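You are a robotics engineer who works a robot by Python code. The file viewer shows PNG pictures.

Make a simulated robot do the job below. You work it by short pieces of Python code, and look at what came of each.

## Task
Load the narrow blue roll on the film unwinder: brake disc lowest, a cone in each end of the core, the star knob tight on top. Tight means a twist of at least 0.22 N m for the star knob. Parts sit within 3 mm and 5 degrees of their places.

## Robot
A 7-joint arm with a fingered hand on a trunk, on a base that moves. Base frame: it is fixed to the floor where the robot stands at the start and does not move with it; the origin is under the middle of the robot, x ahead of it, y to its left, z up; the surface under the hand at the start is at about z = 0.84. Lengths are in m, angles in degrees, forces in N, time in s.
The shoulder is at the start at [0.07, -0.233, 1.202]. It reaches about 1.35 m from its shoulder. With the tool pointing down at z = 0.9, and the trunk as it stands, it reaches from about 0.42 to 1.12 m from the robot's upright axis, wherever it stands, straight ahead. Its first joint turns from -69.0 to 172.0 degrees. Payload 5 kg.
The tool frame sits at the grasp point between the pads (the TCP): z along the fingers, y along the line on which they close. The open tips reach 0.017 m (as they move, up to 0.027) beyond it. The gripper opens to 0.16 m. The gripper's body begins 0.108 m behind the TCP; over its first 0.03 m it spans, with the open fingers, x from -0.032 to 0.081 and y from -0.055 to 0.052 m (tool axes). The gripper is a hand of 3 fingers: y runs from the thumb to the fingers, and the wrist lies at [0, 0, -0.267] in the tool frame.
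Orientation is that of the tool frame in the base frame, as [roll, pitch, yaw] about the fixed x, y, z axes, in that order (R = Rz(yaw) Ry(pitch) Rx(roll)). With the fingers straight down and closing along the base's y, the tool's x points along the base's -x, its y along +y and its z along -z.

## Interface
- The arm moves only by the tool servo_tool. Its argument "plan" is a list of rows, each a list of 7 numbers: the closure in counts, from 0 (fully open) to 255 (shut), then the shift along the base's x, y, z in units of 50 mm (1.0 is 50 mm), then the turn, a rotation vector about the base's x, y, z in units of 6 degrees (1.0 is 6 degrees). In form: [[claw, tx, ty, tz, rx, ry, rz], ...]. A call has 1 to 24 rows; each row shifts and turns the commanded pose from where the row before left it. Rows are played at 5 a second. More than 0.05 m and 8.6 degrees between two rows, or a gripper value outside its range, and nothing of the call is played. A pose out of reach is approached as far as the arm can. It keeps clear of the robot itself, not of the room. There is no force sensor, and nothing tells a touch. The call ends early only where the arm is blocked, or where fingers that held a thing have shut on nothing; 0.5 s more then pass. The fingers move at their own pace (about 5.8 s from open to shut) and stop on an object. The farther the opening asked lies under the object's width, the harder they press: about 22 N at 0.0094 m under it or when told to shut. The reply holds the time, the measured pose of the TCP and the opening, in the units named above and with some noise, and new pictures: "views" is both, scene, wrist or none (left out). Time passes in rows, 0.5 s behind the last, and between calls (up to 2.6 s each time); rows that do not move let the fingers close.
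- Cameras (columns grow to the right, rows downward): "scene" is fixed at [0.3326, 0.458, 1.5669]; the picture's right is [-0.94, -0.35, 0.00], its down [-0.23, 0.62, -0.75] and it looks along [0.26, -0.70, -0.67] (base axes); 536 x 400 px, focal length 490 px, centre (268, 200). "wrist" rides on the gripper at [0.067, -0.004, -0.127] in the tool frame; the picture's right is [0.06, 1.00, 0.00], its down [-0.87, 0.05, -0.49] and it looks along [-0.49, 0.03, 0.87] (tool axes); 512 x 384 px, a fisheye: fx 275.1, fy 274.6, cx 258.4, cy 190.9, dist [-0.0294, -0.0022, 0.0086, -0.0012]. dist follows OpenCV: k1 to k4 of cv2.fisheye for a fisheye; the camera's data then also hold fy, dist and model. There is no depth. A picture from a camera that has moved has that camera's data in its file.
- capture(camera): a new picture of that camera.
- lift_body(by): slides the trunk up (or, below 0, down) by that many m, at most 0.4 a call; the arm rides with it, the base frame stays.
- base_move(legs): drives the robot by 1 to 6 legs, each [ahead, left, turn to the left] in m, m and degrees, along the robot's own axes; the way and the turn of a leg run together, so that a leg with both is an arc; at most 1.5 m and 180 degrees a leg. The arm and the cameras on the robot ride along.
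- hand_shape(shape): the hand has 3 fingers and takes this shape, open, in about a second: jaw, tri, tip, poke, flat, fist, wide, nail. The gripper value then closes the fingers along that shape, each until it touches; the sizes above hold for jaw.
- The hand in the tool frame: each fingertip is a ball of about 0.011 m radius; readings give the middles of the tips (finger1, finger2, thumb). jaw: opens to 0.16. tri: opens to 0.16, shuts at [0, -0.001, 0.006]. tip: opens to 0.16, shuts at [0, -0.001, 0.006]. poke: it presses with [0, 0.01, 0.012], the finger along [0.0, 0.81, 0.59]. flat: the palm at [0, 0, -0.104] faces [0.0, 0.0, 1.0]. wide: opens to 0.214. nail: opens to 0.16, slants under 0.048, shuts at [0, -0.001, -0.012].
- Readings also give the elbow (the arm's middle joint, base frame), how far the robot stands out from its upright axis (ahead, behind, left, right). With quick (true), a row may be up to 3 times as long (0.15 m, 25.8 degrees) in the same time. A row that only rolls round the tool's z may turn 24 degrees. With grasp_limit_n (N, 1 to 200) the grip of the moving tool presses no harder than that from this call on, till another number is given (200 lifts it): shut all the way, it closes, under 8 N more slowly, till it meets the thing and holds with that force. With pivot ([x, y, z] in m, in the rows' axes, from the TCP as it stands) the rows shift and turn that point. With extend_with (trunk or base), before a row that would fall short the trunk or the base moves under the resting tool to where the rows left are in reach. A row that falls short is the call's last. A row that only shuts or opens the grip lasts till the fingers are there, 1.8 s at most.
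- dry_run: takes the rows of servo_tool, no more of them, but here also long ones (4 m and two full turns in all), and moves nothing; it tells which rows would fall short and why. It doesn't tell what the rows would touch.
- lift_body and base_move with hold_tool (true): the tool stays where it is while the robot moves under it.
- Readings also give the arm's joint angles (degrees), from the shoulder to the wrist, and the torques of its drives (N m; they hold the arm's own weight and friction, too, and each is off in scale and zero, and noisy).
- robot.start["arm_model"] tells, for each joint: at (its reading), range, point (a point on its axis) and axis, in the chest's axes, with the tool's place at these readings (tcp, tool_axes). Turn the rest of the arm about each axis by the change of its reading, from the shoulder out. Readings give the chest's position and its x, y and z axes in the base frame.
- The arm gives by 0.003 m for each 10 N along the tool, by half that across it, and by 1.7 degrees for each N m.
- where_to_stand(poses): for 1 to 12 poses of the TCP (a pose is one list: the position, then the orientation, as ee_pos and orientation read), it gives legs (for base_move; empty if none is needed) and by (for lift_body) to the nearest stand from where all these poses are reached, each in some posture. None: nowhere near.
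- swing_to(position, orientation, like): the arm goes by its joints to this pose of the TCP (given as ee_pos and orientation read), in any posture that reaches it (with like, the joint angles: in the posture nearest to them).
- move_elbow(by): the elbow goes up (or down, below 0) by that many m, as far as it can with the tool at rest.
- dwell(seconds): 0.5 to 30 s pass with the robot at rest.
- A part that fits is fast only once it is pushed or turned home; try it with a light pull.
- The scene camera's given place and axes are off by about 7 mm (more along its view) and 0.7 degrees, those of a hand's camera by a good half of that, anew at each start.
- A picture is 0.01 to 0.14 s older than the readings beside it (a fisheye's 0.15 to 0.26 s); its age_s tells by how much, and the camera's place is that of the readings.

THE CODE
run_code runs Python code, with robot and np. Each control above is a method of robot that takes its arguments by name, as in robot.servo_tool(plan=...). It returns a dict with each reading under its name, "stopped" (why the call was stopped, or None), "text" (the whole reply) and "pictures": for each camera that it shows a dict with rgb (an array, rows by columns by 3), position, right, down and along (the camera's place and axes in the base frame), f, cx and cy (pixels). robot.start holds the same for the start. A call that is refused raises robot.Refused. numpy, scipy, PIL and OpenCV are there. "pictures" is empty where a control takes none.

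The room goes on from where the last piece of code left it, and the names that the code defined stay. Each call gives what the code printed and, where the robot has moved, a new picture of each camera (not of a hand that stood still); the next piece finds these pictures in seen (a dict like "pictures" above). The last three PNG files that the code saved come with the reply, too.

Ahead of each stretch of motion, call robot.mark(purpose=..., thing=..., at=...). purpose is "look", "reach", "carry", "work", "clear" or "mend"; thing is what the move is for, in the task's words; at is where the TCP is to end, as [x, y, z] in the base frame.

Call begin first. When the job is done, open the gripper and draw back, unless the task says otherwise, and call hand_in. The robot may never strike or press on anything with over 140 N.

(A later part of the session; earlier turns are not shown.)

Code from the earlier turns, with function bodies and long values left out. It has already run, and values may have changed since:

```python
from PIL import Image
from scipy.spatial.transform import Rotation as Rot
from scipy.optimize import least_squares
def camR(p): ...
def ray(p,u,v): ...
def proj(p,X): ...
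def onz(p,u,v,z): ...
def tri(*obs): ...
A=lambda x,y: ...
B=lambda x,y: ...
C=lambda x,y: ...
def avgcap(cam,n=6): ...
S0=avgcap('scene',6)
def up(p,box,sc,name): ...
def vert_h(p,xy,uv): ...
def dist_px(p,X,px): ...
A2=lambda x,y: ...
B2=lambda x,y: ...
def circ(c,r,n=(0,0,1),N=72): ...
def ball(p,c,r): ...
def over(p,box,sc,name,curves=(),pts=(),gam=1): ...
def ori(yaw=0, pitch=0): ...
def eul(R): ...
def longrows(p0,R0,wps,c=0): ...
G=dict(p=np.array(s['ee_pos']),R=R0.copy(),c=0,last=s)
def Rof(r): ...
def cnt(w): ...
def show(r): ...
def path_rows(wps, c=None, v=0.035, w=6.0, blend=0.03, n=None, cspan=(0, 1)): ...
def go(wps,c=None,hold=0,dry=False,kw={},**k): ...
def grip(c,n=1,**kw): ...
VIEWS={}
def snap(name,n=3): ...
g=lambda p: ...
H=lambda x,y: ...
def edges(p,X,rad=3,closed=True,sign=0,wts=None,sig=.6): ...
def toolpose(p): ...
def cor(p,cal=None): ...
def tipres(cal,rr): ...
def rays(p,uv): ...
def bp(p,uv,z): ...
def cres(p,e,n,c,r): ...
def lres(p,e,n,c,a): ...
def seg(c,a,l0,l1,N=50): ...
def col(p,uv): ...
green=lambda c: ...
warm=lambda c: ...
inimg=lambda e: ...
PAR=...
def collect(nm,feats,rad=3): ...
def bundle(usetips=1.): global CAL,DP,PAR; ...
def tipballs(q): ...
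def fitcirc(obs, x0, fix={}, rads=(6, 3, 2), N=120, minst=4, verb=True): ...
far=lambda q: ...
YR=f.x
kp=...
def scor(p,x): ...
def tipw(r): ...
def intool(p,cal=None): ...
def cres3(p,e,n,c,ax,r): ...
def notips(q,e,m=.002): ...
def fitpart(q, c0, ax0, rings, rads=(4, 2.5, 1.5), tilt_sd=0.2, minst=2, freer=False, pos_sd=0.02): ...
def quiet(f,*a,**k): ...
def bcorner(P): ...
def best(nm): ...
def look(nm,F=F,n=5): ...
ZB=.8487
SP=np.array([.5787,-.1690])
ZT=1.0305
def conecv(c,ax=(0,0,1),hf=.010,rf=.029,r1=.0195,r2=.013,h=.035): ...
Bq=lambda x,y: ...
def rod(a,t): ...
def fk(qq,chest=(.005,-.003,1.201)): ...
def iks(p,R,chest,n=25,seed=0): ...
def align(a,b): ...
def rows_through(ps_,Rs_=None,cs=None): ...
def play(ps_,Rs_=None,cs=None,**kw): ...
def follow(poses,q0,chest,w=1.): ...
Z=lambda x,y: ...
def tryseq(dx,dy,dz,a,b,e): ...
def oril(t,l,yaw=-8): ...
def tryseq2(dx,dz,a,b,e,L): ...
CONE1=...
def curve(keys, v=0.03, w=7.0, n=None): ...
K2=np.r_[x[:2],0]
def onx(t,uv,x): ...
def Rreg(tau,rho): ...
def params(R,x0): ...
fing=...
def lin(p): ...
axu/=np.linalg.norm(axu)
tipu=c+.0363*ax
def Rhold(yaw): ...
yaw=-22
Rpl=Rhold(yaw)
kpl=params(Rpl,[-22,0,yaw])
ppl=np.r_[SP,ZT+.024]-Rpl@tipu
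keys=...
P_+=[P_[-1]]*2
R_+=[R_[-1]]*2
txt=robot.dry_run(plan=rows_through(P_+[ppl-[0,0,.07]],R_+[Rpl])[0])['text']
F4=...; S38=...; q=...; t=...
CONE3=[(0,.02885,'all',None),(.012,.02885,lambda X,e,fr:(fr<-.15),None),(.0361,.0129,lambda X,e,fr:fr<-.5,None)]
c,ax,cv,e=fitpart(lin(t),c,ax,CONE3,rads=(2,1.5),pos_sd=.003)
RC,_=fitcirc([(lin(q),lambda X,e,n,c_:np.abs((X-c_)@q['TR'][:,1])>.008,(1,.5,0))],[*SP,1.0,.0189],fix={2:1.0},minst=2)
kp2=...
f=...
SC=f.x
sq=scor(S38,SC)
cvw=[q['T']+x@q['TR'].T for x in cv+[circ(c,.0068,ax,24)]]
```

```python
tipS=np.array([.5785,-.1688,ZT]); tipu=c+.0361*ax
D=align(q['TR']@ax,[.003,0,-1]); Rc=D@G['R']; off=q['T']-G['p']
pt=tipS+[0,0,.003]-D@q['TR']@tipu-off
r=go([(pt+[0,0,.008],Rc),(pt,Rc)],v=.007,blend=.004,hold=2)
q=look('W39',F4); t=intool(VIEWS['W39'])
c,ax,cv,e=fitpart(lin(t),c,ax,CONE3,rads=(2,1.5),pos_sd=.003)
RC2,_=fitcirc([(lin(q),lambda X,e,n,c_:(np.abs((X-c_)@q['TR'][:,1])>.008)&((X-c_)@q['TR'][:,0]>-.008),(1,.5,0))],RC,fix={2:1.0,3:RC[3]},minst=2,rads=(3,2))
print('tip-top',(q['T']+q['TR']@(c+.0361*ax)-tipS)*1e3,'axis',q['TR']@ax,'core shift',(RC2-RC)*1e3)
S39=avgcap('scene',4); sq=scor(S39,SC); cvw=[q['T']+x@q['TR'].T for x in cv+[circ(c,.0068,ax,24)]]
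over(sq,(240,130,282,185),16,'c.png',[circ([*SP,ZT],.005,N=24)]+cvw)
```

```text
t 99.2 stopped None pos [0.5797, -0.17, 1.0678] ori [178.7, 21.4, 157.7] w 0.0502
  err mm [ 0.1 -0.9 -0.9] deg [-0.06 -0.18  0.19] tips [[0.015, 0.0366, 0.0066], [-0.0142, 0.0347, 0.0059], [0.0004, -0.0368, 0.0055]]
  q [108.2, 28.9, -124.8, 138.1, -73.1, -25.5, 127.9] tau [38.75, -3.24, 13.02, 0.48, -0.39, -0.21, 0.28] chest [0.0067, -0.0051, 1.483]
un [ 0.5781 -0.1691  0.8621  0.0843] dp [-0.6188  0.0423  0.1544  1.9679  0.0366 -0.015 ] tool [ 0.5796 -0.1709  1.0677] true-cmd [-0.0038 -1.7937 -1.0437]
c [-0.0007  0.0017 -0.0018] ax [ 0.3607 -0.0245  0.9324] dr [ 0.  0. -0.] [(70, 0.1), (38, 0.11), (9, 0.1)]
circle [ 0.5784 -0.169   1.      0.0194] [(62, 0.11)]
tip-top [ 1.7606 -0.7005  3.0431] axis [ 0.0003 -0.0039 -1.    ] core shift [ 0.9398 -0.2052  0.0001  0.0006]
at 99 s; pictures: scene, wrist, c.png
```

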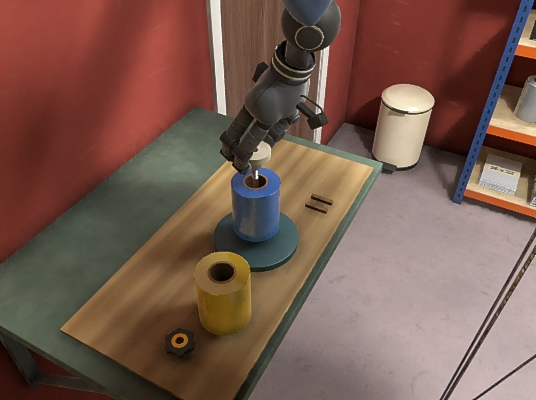

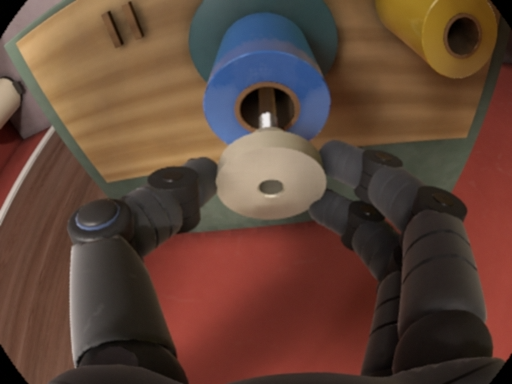

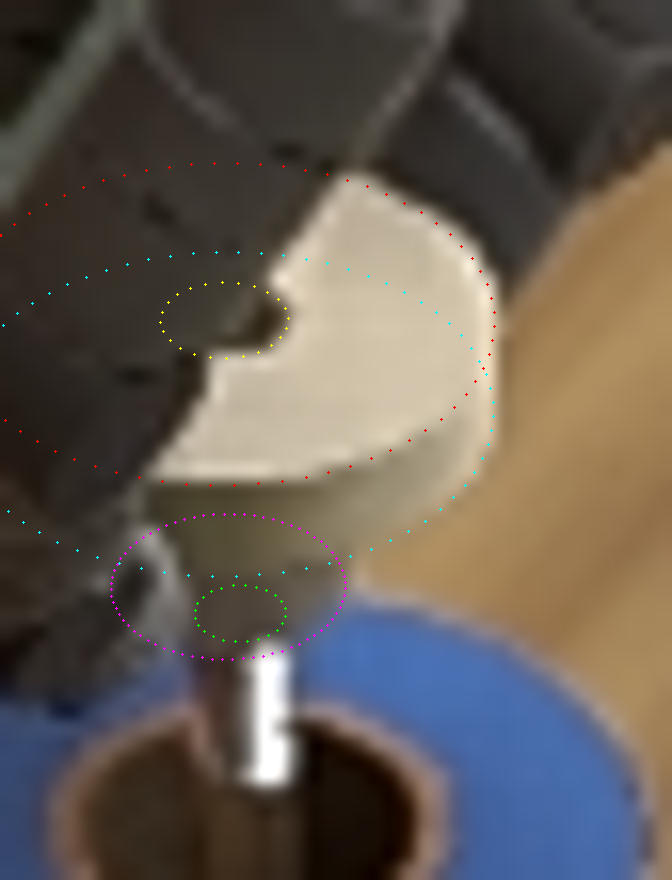

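```python
c39,ax39=c,ax
p=G['p']+[-.0012,.0006,0]
r=play([p+[0,0,dz] for dz in(-.0005,-.0015,-.003,-.005,-.007,-.009,-.011,-.011)])
q=look('W40',F4); t=intool(VIEWS['W40'])
c,ax,cv,e=fitpart(lin(t),c,ax,CONE3,rads=(5,3,2,1.5),pos_sd=.003)
print('tip-top',(q['T']+q['TR']@(c+.0361*ax)-tipS)*1e3,'back',(q['T']+q['TR']@c-tipS)*1e3,'axis',q['TR']@ax)
over(t,(200,80,340,230),6,'a.png',cv)
```

```text
t 100.9 stopped None pos [0.58, -0.1704, 1.0568] ori [178.7, 21.2, 157.8] w 0.0502
  err mm [ 1.6 -1.9 -0.9] deg [0.02 0.   0.29] tips [[0.015, 0.0366, 0.0066], [-0.0142, 0.0347, 0.0059], [0.0004, -0.0368, 0.0055]]
  q [107.0, 28.7, -125.2, 137.5, -72.9, -26.8, 127.8] tau [39.22, -2.13, 13.14, 1.05, -0.33, -0.47, 0.36] chest [0.0068, -0.005, 1.483]
un [ 0.5782 -0.1691  0.8622  0.0843] dp [-0.3407  0.3395  0.9123 -0.0397  0.0268  1.125 ] tool [ 0.5783 -0.1704  1.0577] true-cmd [-0.1748 -1.9639 -0.0159]
c [-0.0007  0.0016 -0.0019] ax [ 0.3612 -0.0225  0.9322] dr [ 0.     -0.     -0.0002] [(73, 0.1), (38, 0.1), (8, 0.1)]
tip-top [ 0.298  -0.2108 -6.8362] back [ 0.2791 -0.1631 29.2637] axis [ 0.0005 -0.0013 -1.    ]
at 101 s; pictures: scene, wrist, a.png
```

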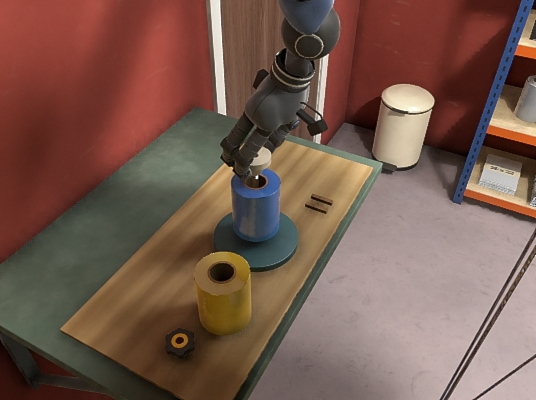

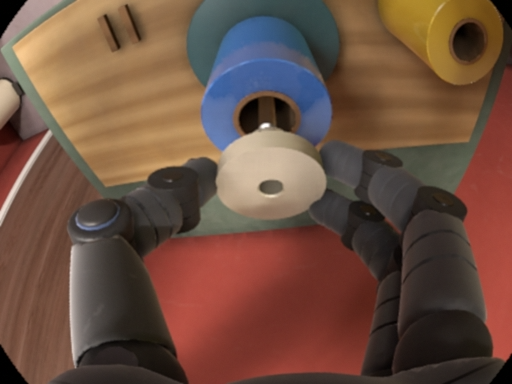

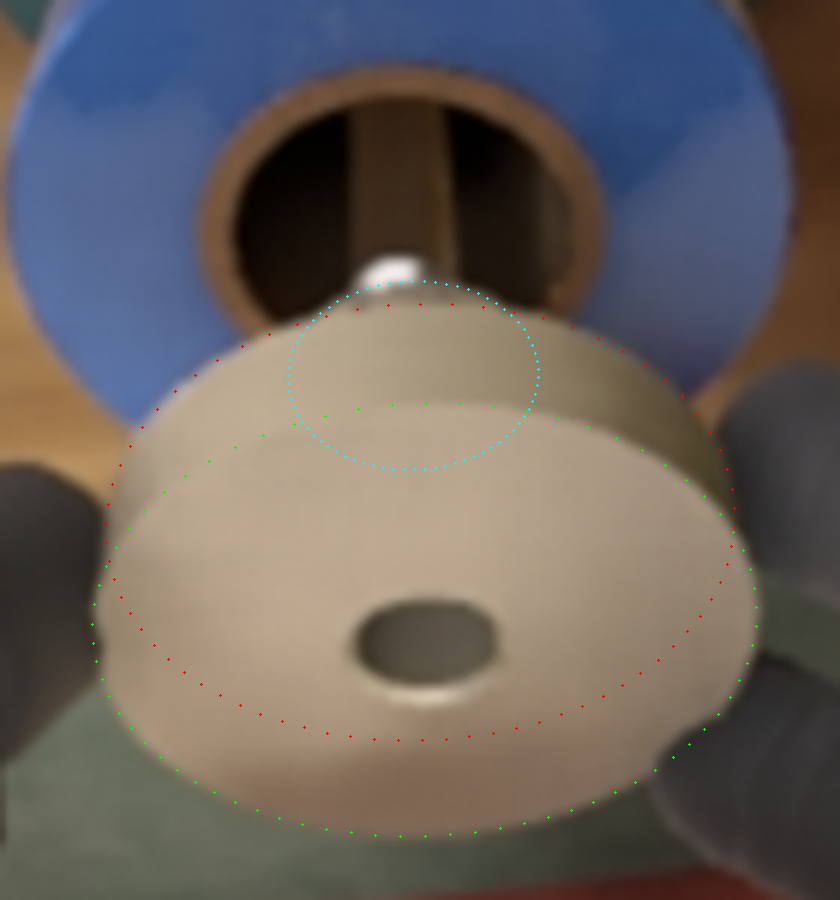

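```python
r=go([(G['p']+[0,0,-.0335],Rc)],v=.008,hold=1)
t=intool(snap('W41',2)); c,ax,cv,e=fitpart(lin(t),c,ax,CONE3,rads=(5,3,2,1.5),pos_sd=.003)
if not r['stopped'] and r['ee_pos'][2]-G['p'][2]<.003:
    robot.mark(purpose='clear',thing='upper cone',at=[.58,-.15,1.07])
    r=grip(cnt(.076),1)
    q=look('W42',F4)
    x,E=fitcirc([(lin(q),lambda X,e,n,c_:((X-c_)@q['TR'][:,0]<.004)&(np.abs((X-c_)@q['TR'][:,1])>.009),(-1,0,0))],[*SP,1.012,.02885],fix={3:.02885},minst=3,rads=(8,4,2))
    over(q,(170,70,370,260),5,'a.png',[circ([*tipS[:2],1.0115],.02885),circ(tipS,.005,N=24)])
    S42=avgcap('scene',3); over(S42,(215,130,305,250),8,'c.png')
```

```text
t 102.4 stopped None pos [0.5786, -0.1692, 1.0243] ori [178.6, 21.2, 157.7] w 0.0503
  err mm [ 0.2 -0.7  0.1] deg [ 0.1  -0.03  0.23] tips [[0.015, 0.0366, 0.0066], [-0.0142, 0.0347, 0.0059], [0.0004, -0.0368, 0.0055]]
  q [103.9, 28.1, -126.8, 135.9, -71.7, -30.3, 127.1] tau [37.1, -2.56, 11.79, 1.29, -0.04, -0.07, 0.31] chest [0.0067, -0.0049, 1.483]
c [-0.0007  0.0015 -0.0018] ax [ 0.3651 -0.0216  0.9307] dr [ 0.     -0.0001  0.001 ] [(70, 0.1), (38, 0.09), (8, 0.28)]
t 103.8 stopped None pos [0.5783, -0.1696, 1.0223] ori [178.7, 21.2, 157.8] w 0.076
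  err mm [-0.1 -1.1 -1.9] deg [0.02 0.   0.29] tips [[0.0154, 0.0497, 0.0055], [-0.0152, 0.048, 0.0062], [0.0001, -0.0498, 0.0048]]
  q [103.8, 28.0, -126.8, 135.8, -71.8, -30.3, 127.1] tau [39.19, -2.62, 12.67, 1.31, -0.26, -0.33, 0.32] chest [0.0067, -0.005, 1.4829]
un [ 0.5782 -0.1691  0.8621  0.0843] dp [ 0.1548 -0.3392  0.0434 -0.4459 -0.3797 -0.2145] tool [ 0.5777 -0.1704  1.0229] true-cmd [-0.7691 -1.8965 -1.3279]
circle [ 0.5772 -0.169   1.0128  0.0289] [(54, 0.09)]
at 104 s; pictures: scene, wrist, a.png, c.png
```

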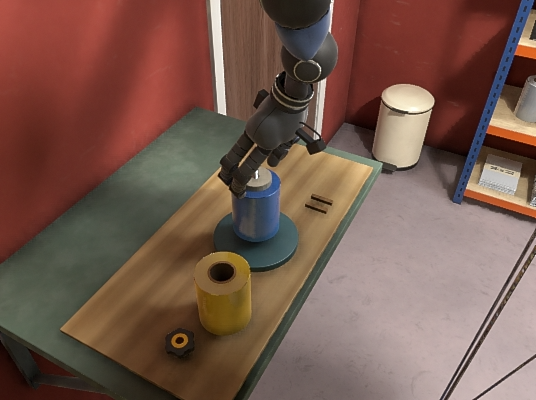

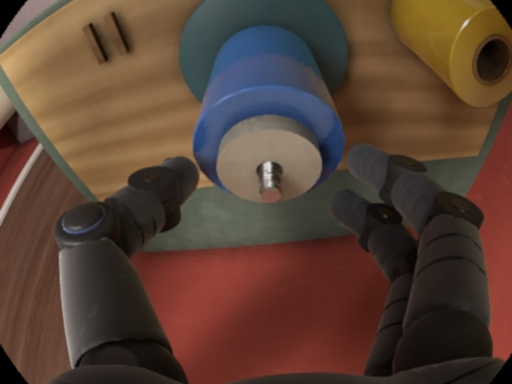

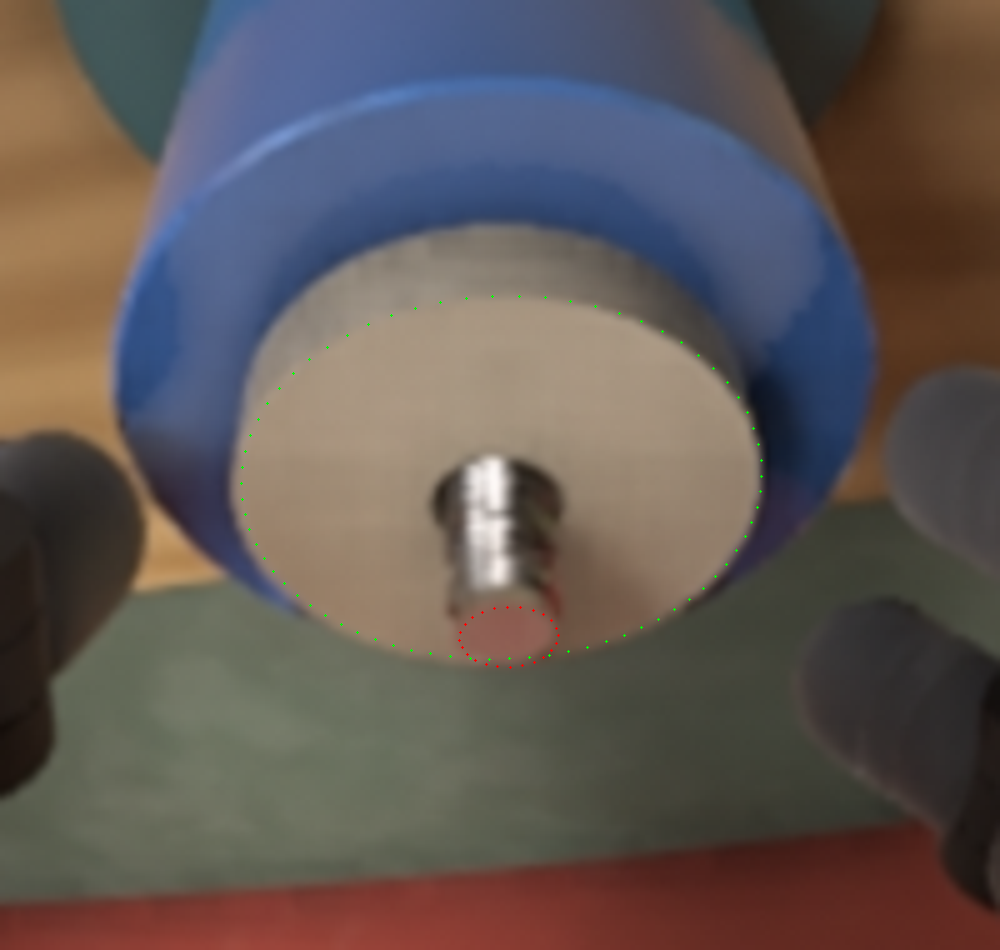

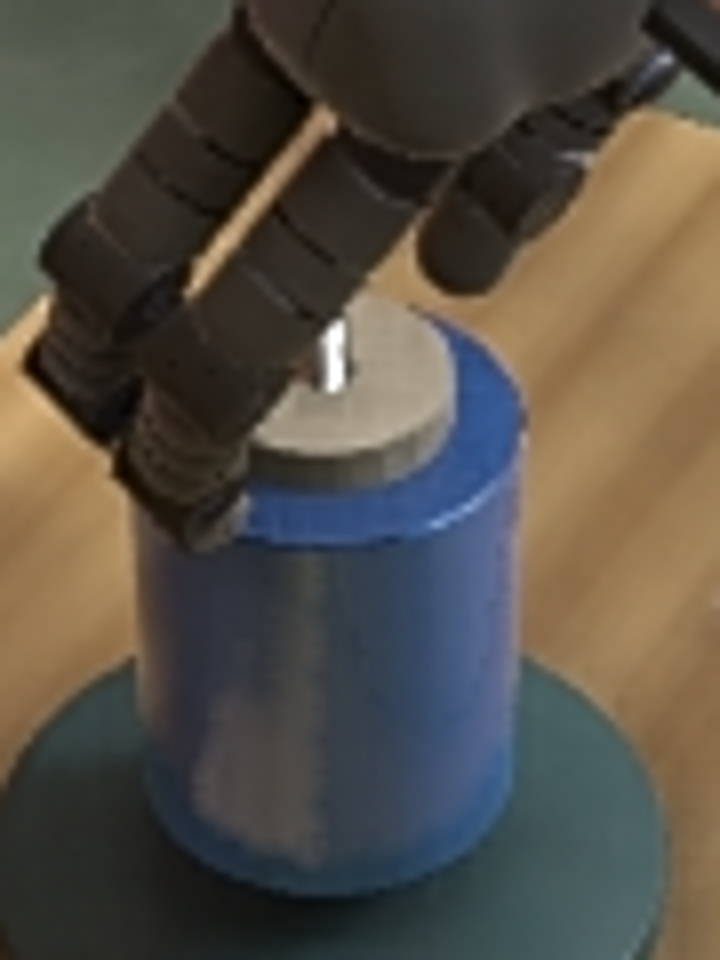

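```python
KN=PAR['kn'][:3].copy(); print(KN)
def knobprofile(q,c,zoff=-.004,rad=7):
    th=np.radians(np.arange(0,360,4)); X=c+np.c_[np.cos(th),np.sin(th),0*th]*.0235+[0,0,zoff]
    e,st,n=edges(q,X,rad,wts=(1,0,-1)); Y=bp(q,e,c[2]+zoff)-c; return np.arctan2(Y[:,1],Y[:,0]),np.hypot(Y[:,0],Y[:,1]),st,e
for nm in('W0','W1'):
    qq=best(nm); th,rr,st,e=knobprofile(qq,KN,rad=5); ok=(st>6)&inimg(e)
    Am=np.c_[np.ones(ok.sum()),np.cos(th[ok]),np.sin(th[ok]),np.cos(6*th[ok]),np.sin(6*th[ok])]; co=np.linalg.lstsq(Am,rr[ok],rcond=None)[0]
    print(nm,co*1e3,'lobe at',np.degrees(np.arctan2(co[4],co[3]))/6)
a=over(best('W2'),(320,0,420,70),7,'a.png',gam=.6); sq=scor(S0,SC)
b=over(sq,(153,320,202,369),10,'a.png',[circ(KN,.0131,N=24),circ([*KN[:2],ZB],.013,N=24)],gam=.7); Image.fromarray(np.hstack([a,b])).save('a.png')
print(G['last']['text'])
```

```text
[0.6059 0.101  0.8711]
W0 [24.1736  0.4727  0.1211  1.2749 -0.3496] lobe at -2.555489398110265
W1 [23.9585 -0.655   0.2397  1.4354 -0.366 ] lobe at -2.384198093559582
clock: 103.8
ee_pos: [0.5783, -0.1696, 1.0223]
orientation: [178.7, 21.2, 157.8]
grip_width: 0.076
shape: jaw
fingertips: [[0.0154, 0.0497, 0.0055], [-0.0152, 0.048, 0.0062], [0.0001, -0.0498, 0.0048]]
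joint angles: [103.8, 28.0, -126.8, 135.8, -71.8, -30.3, 127.1]
joint torques: [39.19, -2.62, 12.67, 1.31, -0.26, -0.33, 0.32]
elbow: [0.5685, -0.4684, 1.5796]
joints allow a turn about the tool's z of: [40.0, -300.0]
trunk travel left (down, up): [-0.872, 0.068]
robot x, y, heading: [0.0015, -0.003, -0.2]
stands out: [0.657, 0.28, 0.28, 0.57]
chest position: [0.0067, -0.005, 1.4829]
chest axes: [[1.0, 0.0, -0.0043], [0.0, 1.0, 0.0033], [0.0043, -0.0033, 1.0]]
at 104 s; pictures: a.png
```

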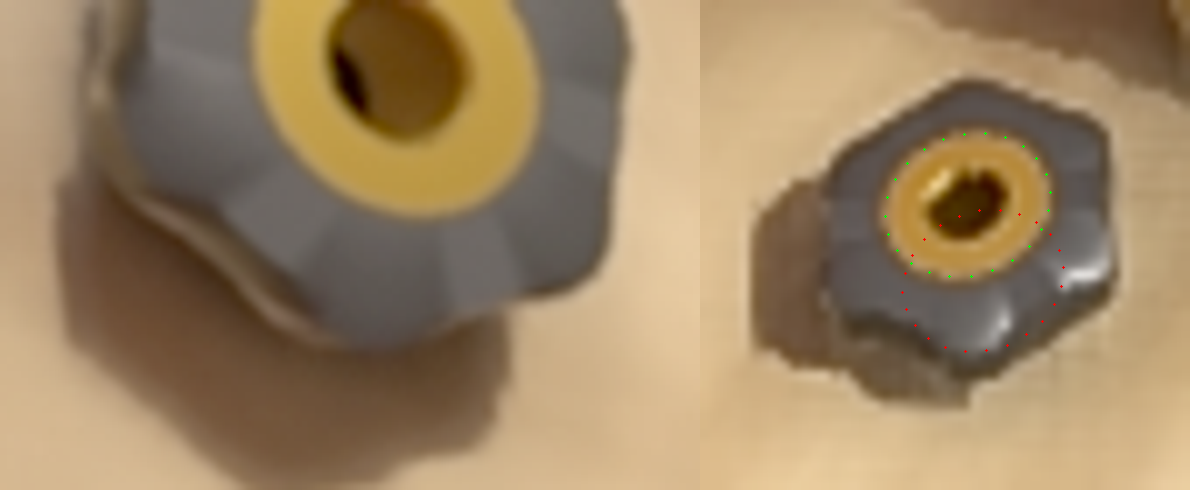

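```python
Rk=ori(57.5); pk=np.r_[KN[:2],0]
keys=[[*G['p'],*params(G['R'],[-22,0,-22])],[.578,-.160,1.068,-17,0,-17],[.595,-.03,1.06,-6,0,22],[.608,.092,1.0,0,0,55],[.6075,.102,.95,0,0,57.5],[.607,.102,.905,0,0,57.5]]
P_,R_=curve(keys,v=.028,w=7); P_+=[P_[-1]]*2; R_+=[R_[-1]]*2
X=np.vstack([p_+np.array(fing)@R.T for p_,R in zip(P_,R_)]); d=np.linalg.norm(X[:,:2]-SP,axis=1); dy=np.linalg.norm(X[:,:2]-YR[:2],axis=1)
c1=np.maximum(d-.006,X[:,2]-ZT).min()-.014; c2=np.maximum(dy-.045,X[:,2]-.962).min()-.016; print(len(P_),'clear',c1,c2)
txt=robot.dry_run(plan=rows_through(P_+[pk+[0,0,.868]],R_+[Rk])[0])['text']; print(txt)
if txt.startswith('every') and c1>.01 and c2>.012:
    robot.mark(purpose='reach',thing='star knob',at=[.606,.101,.869])
    r=play(P_,R_,list(np.r_[[G['c']]*6,np.linspace(G['c'],cnt(.064),len(P_)-6)]))
    F5=['bf','bl','bn','tf','tl']
    q=look('W43',F5)
    KN2,_=fitcirc([(lin(q),None,(-1,0,1))],[*KN,.0131],fix={2:KN[2]},rads=(4,2),N=48)
    over(q,(205,95,335,215),8,'a.png',[circ(KN2[:3],KN2[3],N=24)],gam=.7)
```

```text
20 clear 0.015351300134143887 0.03103149370484394
every row is in reach
fingertips at the last pose, as now bent (base frame): [[0.556, 0.114, 0.861], [0.573, 0.139, 0.861], [0.648, 0.073, 0.862]]
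t 108.3 stopped None pos [0.6057, 0.1003, 0.9028] ori [179.8, 0.1, -122.4] w 0.065
  err mm [-1.3 -1.7 -2.2] deg [0.19 0.12 0.1 ] tips [[0.0152, 0.0428, 0.0065], [-0.0152, 0.0429, 0.0062], [-0.0001, -0.045, 0.0054]]
  q [94.3, 4.9, -123.8, 104.9, -56.5, -4.2, 40.0] tau [45.55, 0.19, 15.91, -0.47, 0.44, 0.22, 0.4] chest [0.0074, -0.0032, 1.48]
un [ 0.5782 -0.1691  0.862   0.0843] dp [-0.0792  0.0111  0.9517  0.0041 -0.0463  0.0754] tool [0.6067 0.1016 0.9029] true-cmd [-0.2925 -0.4294 -2.1389]
circle [0.606  0.1011 0.8711 0.0128] [(48, 0.08)]
at 108 s; pictures: scene, wrist, a.png
```

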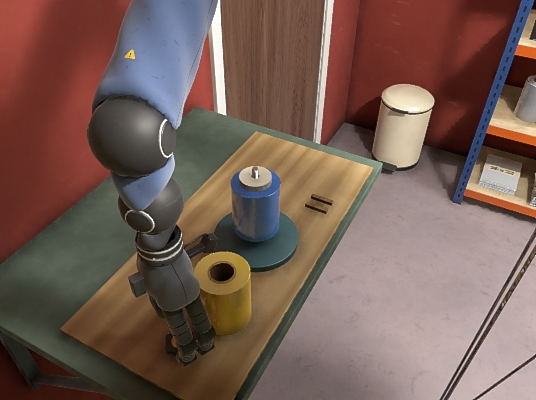

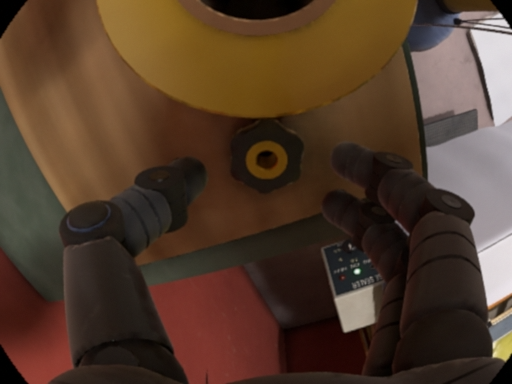

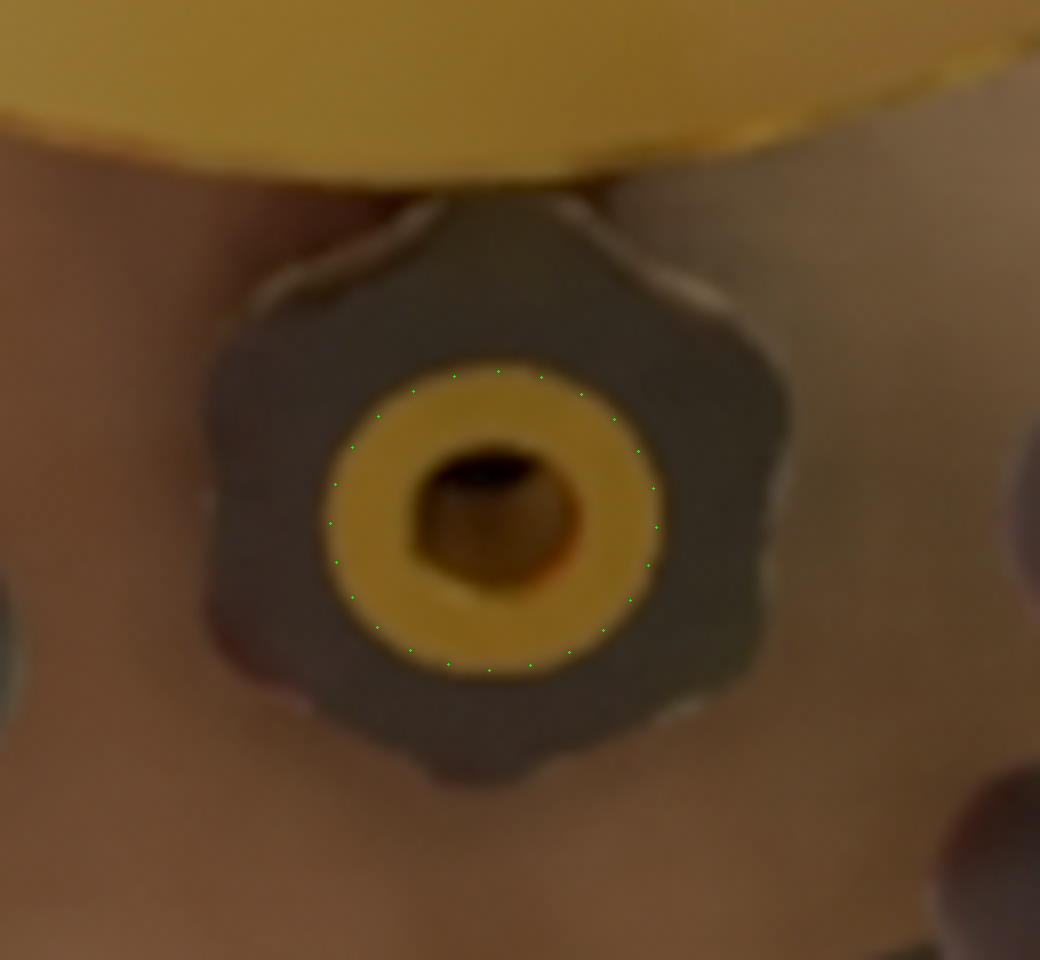

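```python
off=q['T']-G['p']; pg=np.r_[KN2[:2],.8677]-off
r=go([(pg,Rk)],c=cnt(.056),v=.014,hold=1); print(tipw(r))
r=grip(255,1,grasp_limit_n=14); print(tipw(r)); Wg=snap('W44',1); print(toolpose(Wg)[0])
robot.mark(purpose='carry',thing='star knob',at=[.5785,-.169,1.05])
r=go([(G['p']+[0,0,.045],Rk)],v=.014,hold=1)
if r['stopped']: G['p']=np.array(r['ee_pos']); G['R']=Rof(r)
t=intool(snap('W45',5))
KB=[(0,.0131,'all',(-1,0,1))]
c,ax,cv,e=fitpart(t,[0,0,-.0034],[0,0,-1],KB,rads=(5,3,1.5),pos_sd=.003,tilt_sd=.1); over(t,(205,120,335,245),8,'a.png',cv,e,gam=.7)
```

```text
t 109.5 stopped None pos [0.607, 0.1012, 0.869] ori [179.8, 0.0, -122.4] w 0.0565
  err mm [ 0.7 -0.4 -0.8] deg [0.11 0.17 0.1 ] tips [[0.015, 0.0393, 0.0063], [-0.0153, 0.0385, 0.0062], [0.0001, -0.0392, 0.0043]]
  q [91.5, 4.4, -125.0, 102.5, -55.5, -5.8, 38.4] tau [45.55, 0.82, 16.04, 0.69, 0.47, 0.11, 0.27] chest [0.0074, -0.0031, 1.48]
[[0.5658 0.1096 0.8628]
 [0.5827 0.1348 0.8629]
 [0.64   0.0801 0.8646]]
t 110.9 stopped None pos [0.6072, 0.1011, 0.8691] ori [179.8, 0.1, -122.4] w 0.0382
  err mm [ 0.9 -0.5 -0.7] deg [0.19 0.12 0.1 ] tips [[0.0152, 0.0296, 0.0067], [-0.0152, 0.0293, 0.006], [0.0001, -0.0299, 0.0042]]
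  q [91.5, 4.4, -125.0, 102.5, -55.5, -5.9, 38.4] tau [45.81, -0.29, 16.41, 0.08, 0.35, 0.12, 0.34] chest [0.0074, -0.0031, 1.48]
[[0.574  0.1041 0.8625]
 [0.5906 0.1297 0.8632]
 [0.6324 0.085  0.8648]]
[0.6066 0.1009 0.8688]
t 112.3 stopped None pos [0.6067, 0.0995, 0.9137] ori [179.8, 0.1, -122.4] w 0.0378
  err mm [ 0.4 -2.1 -1.1] deg [0.19 0.12 0.1 ] tips [[0.0152, 0.0296, 0.0067], [-0.0152, 0.0293, 0.006], [-0.0006, -0.0299, 0.0046]]
  q [94.8, 5.3, -123.3, 105.5, -57.0, -3.9, 40.2] tau [45.77, 0.44, 16.36, -0.85, 0.43, 0.35, 0.35] chest [0.007, -0.003, 1.482]
c [ 0.0004  0.0044 -0.0024] ax [ 0.014   0.023  -0.9996] dr [-0.] [(47, 0.07)]
at 112 s; pictures: scene, wrist, a.png
```

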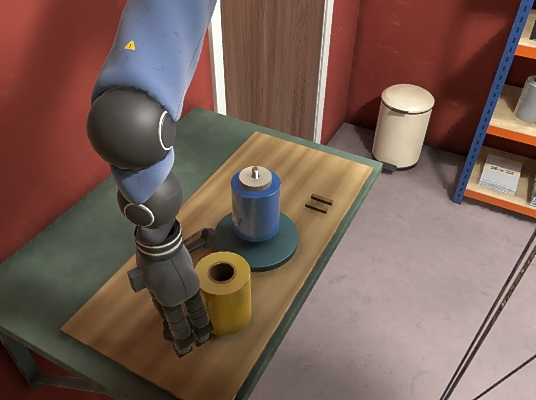

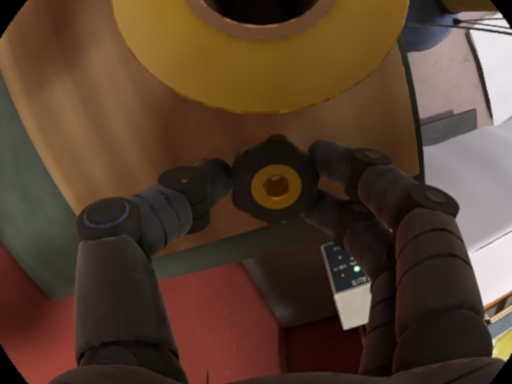

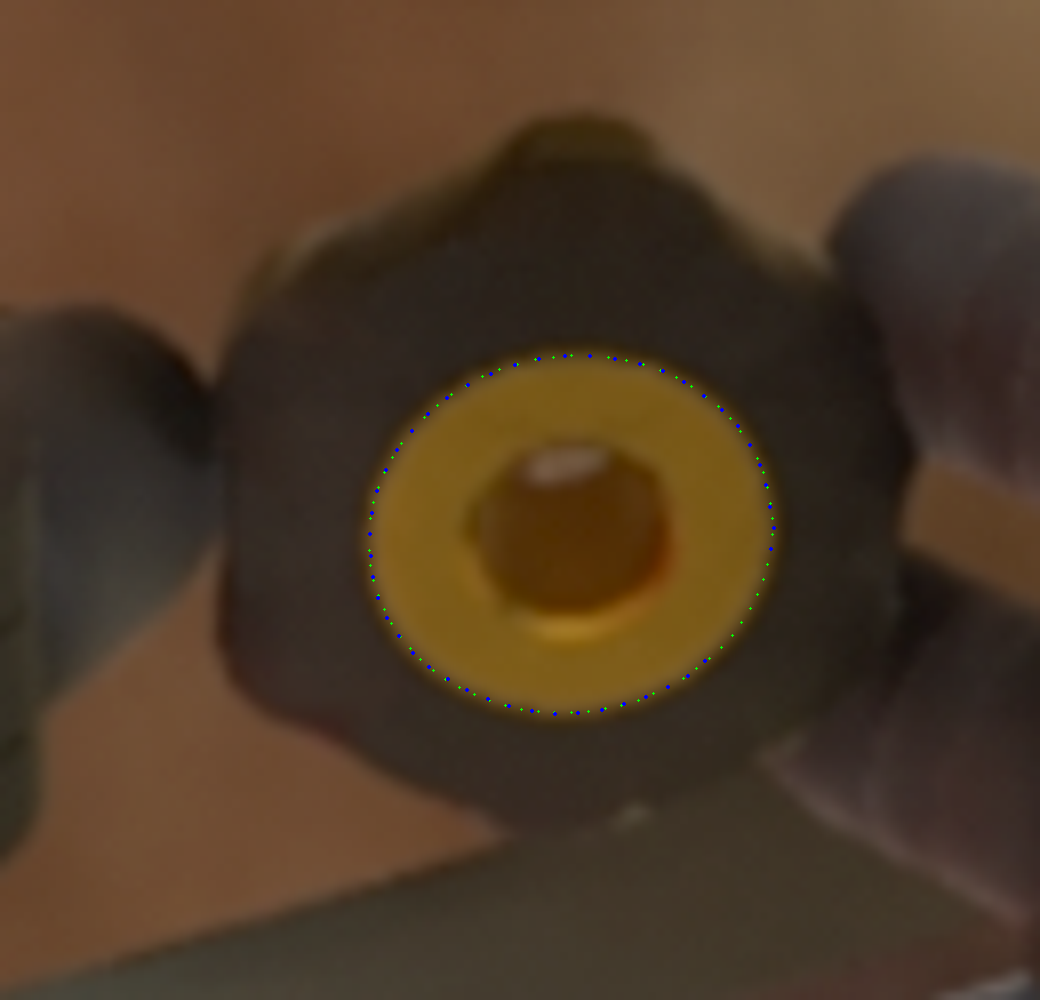

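```python
c45=c.copy(); kb=np.array([.0004,.0043,.0200])
PSI=252; Rs_=ori(PSI); pp=tipS+[0,0,.010]-Rs_@kb+[0,.001,.001]
keys=[[*G['p'],0,0,57.5],[.606,.097,.995,0,0,62],[.595,-.02,1.062,0,0,150],[pp[0],pp[1]+.012,1.075,0,0,235],[*pp,0,0,PSI]]
P_,R_=curve(keys,v=.025,w=13); P_+=[P_[-1]]*2; R_+=[R_[-1]]*2
o=follow(list(zip(P_,R_)),np.radians(G['last']['joint angles']),G['last']['chest position'],w=.1); print(len(P_),np.round(np.degrees(o[-1][0])))
X=np.vstack([p_+np.array(fing)@R.T for p_,R in zip(P_,R_)]); d=np.linalg.norm(X[:,:2]-SP,axis=1); dy=np.linalg.norm(X[:,:2]-YR[:2],axis=1)
c1=np.maximum(d-.006,X[:,2]-ZT).min()-.014; c2=np.maximum(dy-.045,X[:,2]-.962).min()-.016; print('clear',c1,c2)
txt=robot.dry_run(plan=rows_through(P_,R_)[0])['text']; print(txt)
if txt.startswith('every') and c1>.008 and c2>.012:
    r=play(P_,R_,quick=True); print([l for l in r['text'].split('\n') if 'allow' in l])
    if r['stopped']: G['p']=np.array(r['ee_pos']); G['R']=Rof(r)
    FA=['bf','bl','bn','br','tf','tl','un']
    q=look('W46',FA); t=intool(VIEWS['W46'])
    c,ax,cv,e=fitpart(t,c45,[0,0,-1],KB,rads=(3,1.5),pos_sd=.003,tilt_sd=.1)
    print('bore-top',(q['T']+q['TR']@(c+[0,0,.0223])-tipS)*1e3)
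    over(q,(190,70,360,245),6,'a.png',[circ([.5778,-.169,1.0122],.02885),circ([.5778,-.169,1.0002],.02885),circ([.5778,-.169,.999],.0447)],gam=.8)
    S46=avgcap('scene',4); over(S46,(220,120,295,200),11,'c.png',gam=.8)
```

```text
22 [ 120.   28. -141.  129.  -47.    1. -163.]
clear 0.01948408965833394 0.03070928565098542
every row is in reach
fingertips at the last pose, as now bent (base frame): [[0.608, -0.163, 1.053], [0.597, -0.191, 1.054], [0.546, -0.159, 1.055]]
t 116.7 stopped None pos [0.5759, -0.1689, 1.0606] ori [-179.8, 0.0, 71.6] w 0.0379
  err mm [ 1.6 -2.  -0.9] deg [ 0.06  0.19 -0.4 ] tips [[0.0147, 0.0286, 0.0058], [-0.0152, 0.0293, 0.006], [-0.0006, -0.0299, 0.0046]]
  q [112.4, 34.3, -128.7, 128.9, -59.0, -0.8, -163.6] tau [39.37, -5.16, 14.81, -1.4, 0.49, 0.07, 0.34] chest [0.0065, -0.0056, 1.4828]
["joints allow a turn about the tool's z of: [340.0, -10.0]"]
un [ 0.5784 -0.1691  0.8619  0.0843] dp [-0.1256 -0.3117  0.0168 -1.0137  0.5755 -0.115 ] tool [ 0.5739 -0.1689  1.0592] true-cmd [-0.3686 -2.0728 -2.3113]
c [-0.0001  0.0042 -0.0018] ax [ 0.0064  0.0221 -0.9997] dr [-0.] [(49, 0.01)]
bore-top [-0.7052 -1.5413  8.1622]
at 117 s; pictures: scene, wrist, a.png, c.png
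```

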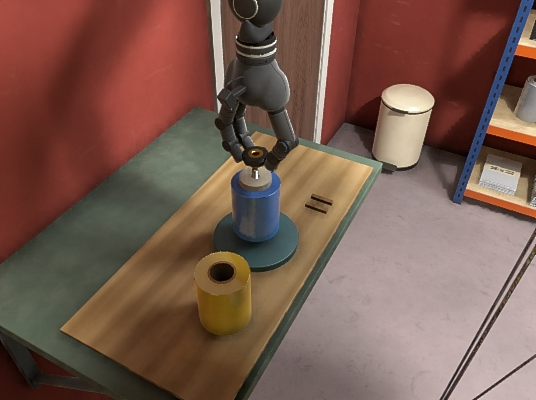

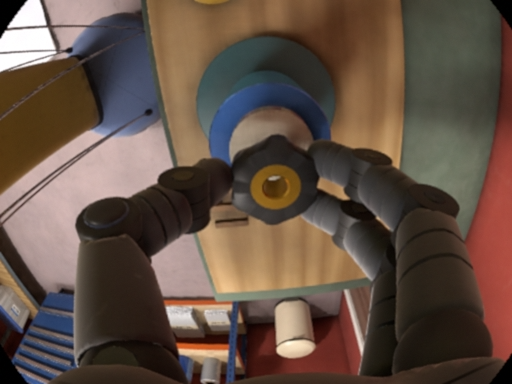

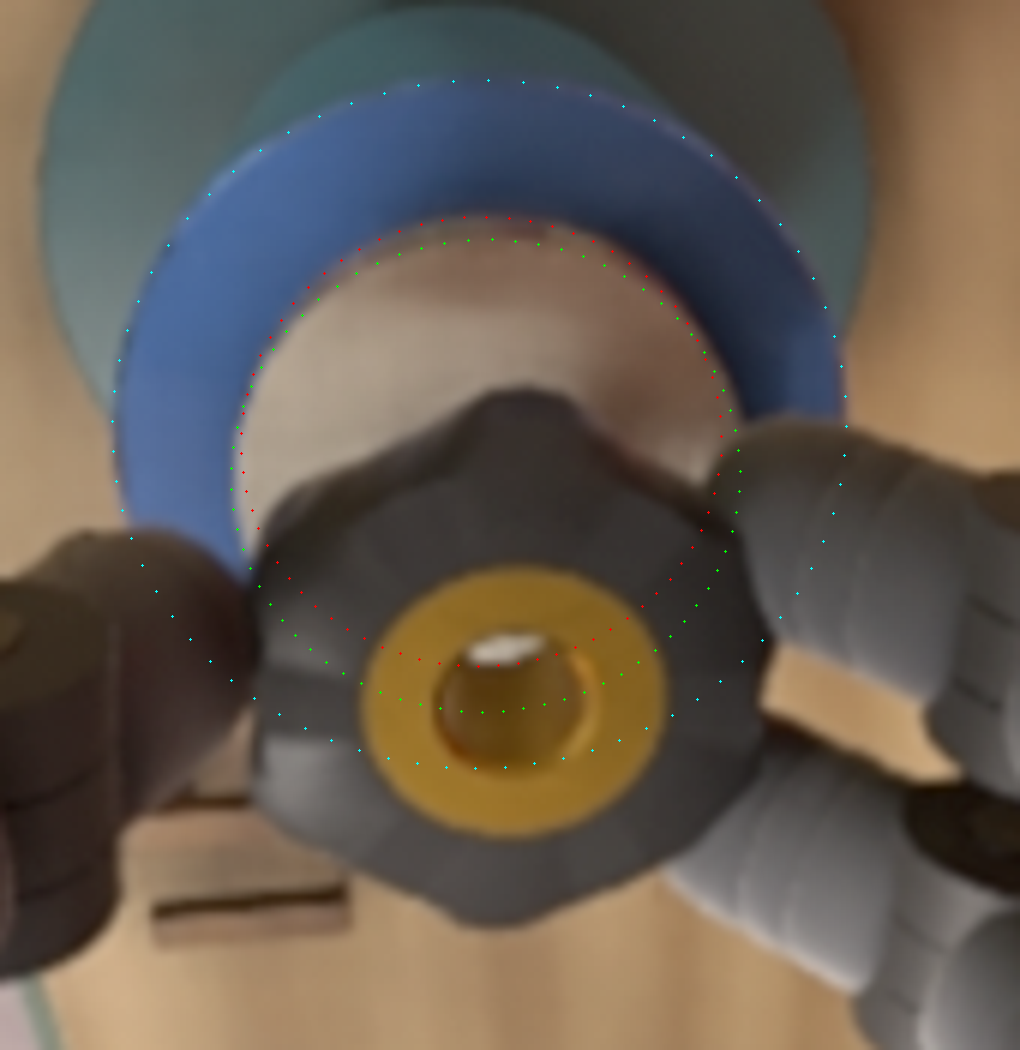

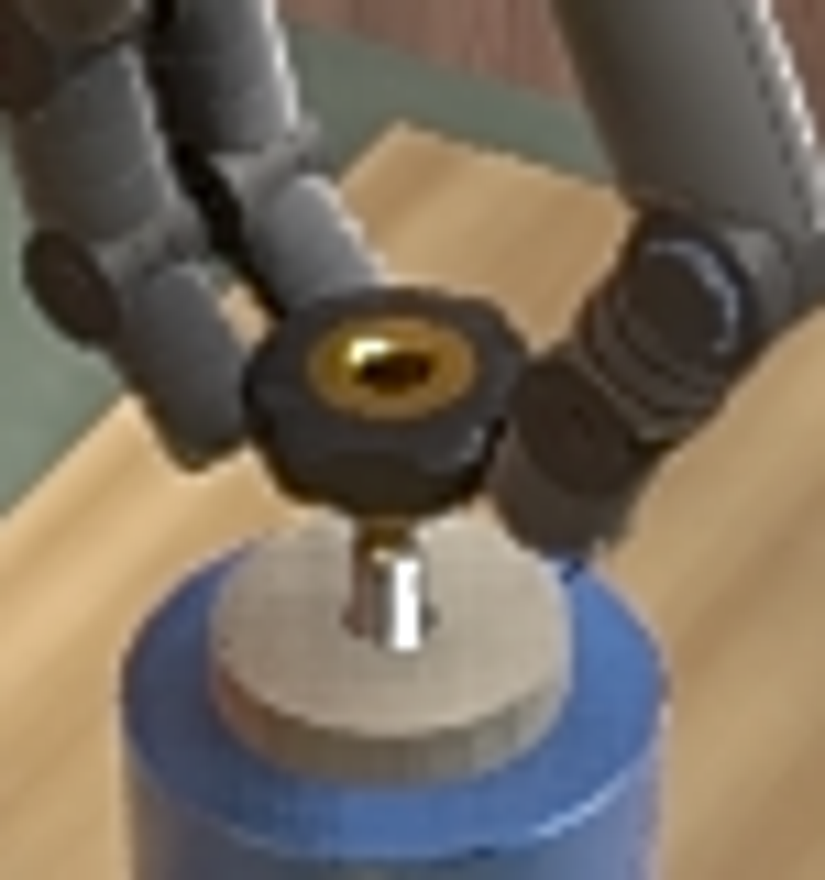

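```python
p=G['p']+[.0007,.0014,0]; tau0=np.array(r['joint torques'])
def knobstate(nm,n=3):
    q=quiet(look,nm,FA,n); t=intool(VIEWS[nm]); c,ax,cv,e=quiet(fitpart,t,G.get('kc',c45),[0,0,-1],KB,rads=(6,3,1.5),pos_sd=.005,tilt_sd=.1); G['kc']=c
    w=q['T']+q['TR']@c; print('  tool',q['T'],'true-cmd',np.round((q['T']-G['p'])*1e3,1),'knob in tool',c,np.round(ax,3),'knob top',w); return q,w
r=play([p+[0,0,dz] for dz in(-.002,-.0045,-.007,-.009,-.011,-.0125,-.0125)])
q,w=knobstate('W47')
```

```text
t 118.4 stopped None pos [0.576, -0.1667, 1.0472] ori [-179.8, 0.0, 72.1] w 0.0379
  err mm [ 1.  -1.2 -1.8] deg [0.06 0.19 0.1 ] tips [[0.0147, 0.0286, 0.0058], [-0.0152, 0.0293, 0.006], [-0.0006, -0.0299, 0.0046]]
  q [111.2, 34.0, -128.9, 128.3, -58.6, -1.8, -164.4] tau [39.32, -4.58, 14.57, -0.28, 0.79, 0.43, 0.36] chest [0.0065, -0.0056, 1.4828]
  tool [ 0.5749 -0.1672  1.0477] true-cmd [-0.1 -1.7 -1.3] knob in tool [ 0.      0.0042 -0.002 ] [ 0.004  0.02  -1.   ] knob top [ 0.5789 -0.1684  1.0496]
at 118 s; pictures: scene, wrist
```

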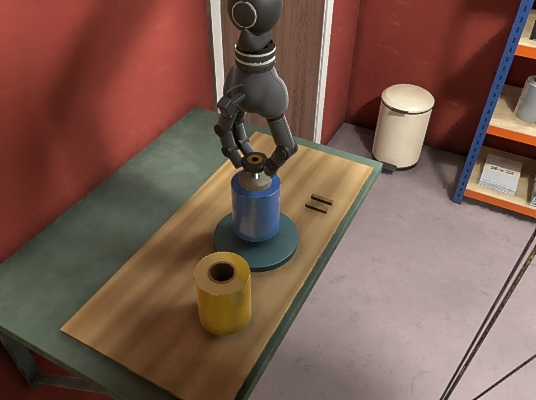

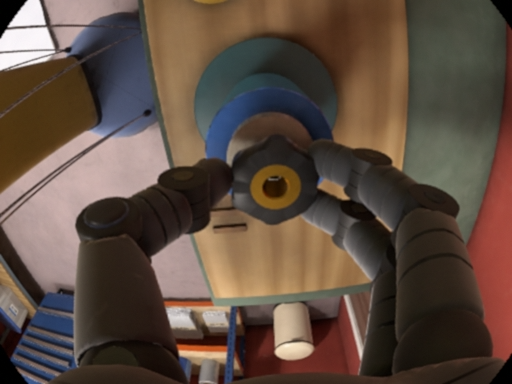

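```python
for i in range(4):
    z0=w[2]
    r=play([G['p']+[0,0,dz] for dz in(-.0012,-.0024,-.0035)])
    q,w=knobstate('W48_%d'%i)
    if r['stopped'] or z0-w[2]<.0022 or r['joint torques'][0]<tau0[0]-3: break
```

```text
t 119.1 stopped None pos [0.5755, -0.1678, 1.045] ori [-179.8, 0.0, 72.1] w 0.0379
  err mm [ 0.5 -2.3 -0.5] deg [0.06 0.19 0.1 ] tips [[0.0147, 0.0286, 0.0058], [-0.0152, 0.0293, 0.006], [-0.0006, -0.0299, 0.0046]]
  q [110.9, 33.8, -129.0, 128.1, -58.5, -2.1, -164.4] tau [38.73, -5.35, 14.94, -0.16, 1.41, 0.35, 0.39] chest [0.0066, -0.0058, 1.4828]
  tool [ 0.575  -0.1672  1.0447] true-cmd [-0.  -1.8 -0.8] knob in tool [-0.      0.0042 -0.0019] [ 0.021  0.016 -1.   ] knob top [ 0.579  -0.1685  1.0465]
t 120.0 stopped None pos [0.5753, -0.1676, 1.0407] ori [-179.9, 0.0, 72.1] w 0.0379
  err mm [ 0.3 -2.1 -1.3] deg [0.03 0.1  0.1 ] tips [[0.0155, 0.0299, 0.006], [-0.0152, 0.0293, 0.006], [-0.0006, -0.0299, 0.0046]]
  q [110.5, 33.8, -129.1, 128.0, -58.5, -2.5, -164.5] tau [38.17, -5.47, 15.13, 0.81, 1.56, 0.55, 0.26] chest [0.0067, -0.0058, 1.4828]
  tool [ 0.5747 -0.1673  1.0415] true-cmd [-0.3 -1.8 -0.5] knob in tool [-0.      0.0043 -0.0018] [ 0.02   0.014 -1.   ] knob top [ 0.5788 -0.1686  1.0433]
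t 120.8 stopped None pos [0.5761, -0.1671, 1.0391] ori [-179.9, 0.0, 72.1] w 0.0379
  err mm [ 1.1 -1.6  0.6] deg [0.03 0.1  0.1 ] tips [[0.0158, 0.0291, 0.0059], [-0.0152, 0.0293, 0.006], [-0.0007, -0.0306, 0.0059]]
  q [110.3, 33.8, -129.2, 127.9, -58.4, -2.7, -164.6] tau [39.36, -5.54, 15.81, 0.02, 2.01, 0.2, 0.35] chest [0.0064, -0.0061, 1.4828]
  tool [ 0.575  -0.168   1.0386] true-cmd [-0.  -2.6  0.1] knob in tool [-0.0003  0.0041 -0.002 ] [ 0.006  0.005 -1.   ] knob top [ 0.5788 -0.1695  1.0407]
t 121.5 stopped None pos [0.5757, -0.168, 1.0387] ori [-179.9, 0.0, 72.1] w 0.0383
  err mm [ 0.7 -2.5  3.7] deg [0.03 0.1  0.1 ] tips [[0.0158, 0.0291, 0.0059], [-0.0152, 0.0293, 0.006], [-0.0001, -0.0302, 0.0052]]
  q [110.2, 33.8, -129.2, 127.8, -58.4, -2.8, -164.6] tau [33.21, -6.68, 14.14, 1.02, 2.96, 0.53, 0.32] chest [0.0054, -0.0059, 1.4829]
  tool [ 0.5754 -0.1675  1.038 ] true-cmd [ 0.4 -2.   3. ] knob in tool [-0.0004  0.004  -0.0026] [ 0.004  0.003 -1.   ] knob top [ 0.579  -0.169   1.0406]
at 122 s; pictures: scene, wrist
```

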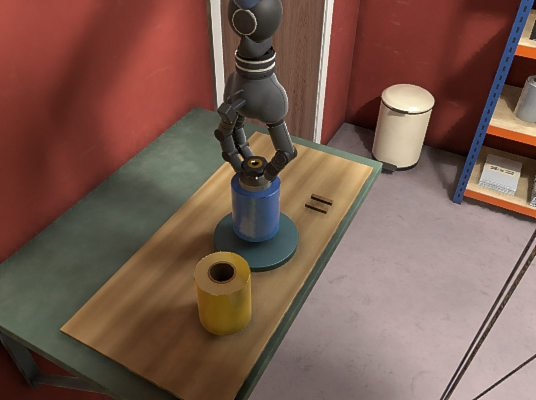

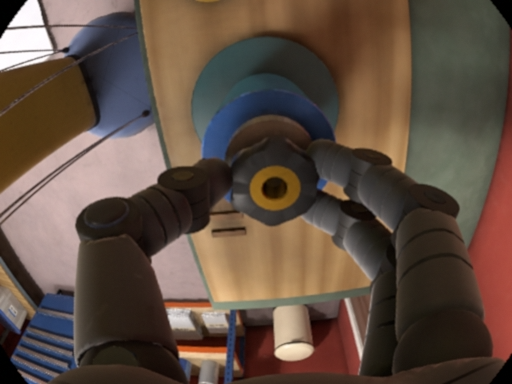

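```python
def turn(deg,dz=0,dxy=(0,0),step=20,piv=(0,0),hold=0,**kw):
    # deg>0: clockwise from above, about the upright line through tool point piv
    pv=np.array([piv[0],piv[1],0]); c0=G['p']+G['R']@pv; n=int(np.ceil(abs(deg)/step+1)); wt=np.minimum(1,np.minimum(np.arange(1,n+1),np.arange(n,0,-1))/2.); fr=list(np.cumsum(wt)/wt.sum())+[1]*hold
    R_=[Rot.from_euler('z',-deg*f_,degrees=True).as_matrix()@G['R'] for f_ in fr]
    P_=[c0+np.r_[dxy,0]*min(1,3*f_)+[0,0,dz*f_]-R@pv for f_,R in zip(fr,R_)]
    if abs(deg)/wt.sum()>8.4 and (dz or any(dxy) or any(piv)): kw['quick']=True
    r=play(P_,R_,**kw)
    if r['stopped']: G['p']=np.array(r['ee_pos']); G['R']=Rof(r)
    return r
def lobeang(nm):
    t=intool(VIEWS[nm]); c=G['kc']; th=np.radians(np.arange(0,360,3)); X=c+np.c_[np.cos(th),np.sin(th),0*th]*.024+[0,0,.005]
    e,st,n=edges(t,X,6,wts=(1,1,1)); Y=bp(t,e,c[2]+.005)-c; a=np.arctan2(Y[:,1],Y[:,0]); rr=np.hypot(Y[:,0],Y[:,1]); ok=(st>12)&notips(t,e)&(Y[:,0]<.002)
    Am=np.c_[np.ones(ok.sum()),np.cos(a[ok]),np.sin(a[ok]),np.cos(6*a[ok]),np.sin(6*a[ok])]; co=np.linalg.lstsq(Am,rr[ok],rcond=None)[0]
    an=np.degrees(np.arctan2(co[4],co[3]))/6; print('  lobe in tool',round(an,1),'amp',round(np.hypot(co[3],co[4])*1e3,2),ok.sum()); return an
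lobeang('W48_3')
robot.mark(purpose='work',thing='star knob',at=[.5785,-.169,1.033])
PIV=(-.0003,.0041)
r=turn(165,dz=-.0003,dxy=(0,-.0008),piv=PIV,hold=1); q,w=knobstate('W49'); lobeang('W49')
```

```text
lobe in tool -2.5 amp 1.26 32
t 124.0 stopped None pos [0.5824, -0.1682, 1.0369] ori [180.0, 0.4, -92.9] w 0.0388
  err mm [-0.5  0.1  2.2] deg [ 0.4  -0.02  0.1 ] tips [[0.0158, 0.0291, 0.0059], [-0.0152, 0.0293, 0.006], [-0.0001, -0.0302, 0.0052]]
  q [102.0, 38.6, -117.7, 126.5, -68.0, -4.2, -2.2] tau [36.4, -2.74, 13.07, -2.59, 0.13, -0.75, 0.39] chest [0.0048, -0.0055, 1.4817]
  tool [ 0.5817 -0.1686  1.0368] true-cmd [-1.2 -0.3  2.1] knob in tool [-0.0001  0.0043 -0.0032] [-0.001  0.006 -1.   ] knob top [ 0.5774 -0.1684  1.04  ]
  lobe in tool -2.4 amp 1.25 37
at 124 s; pictures: scene, wrist
```

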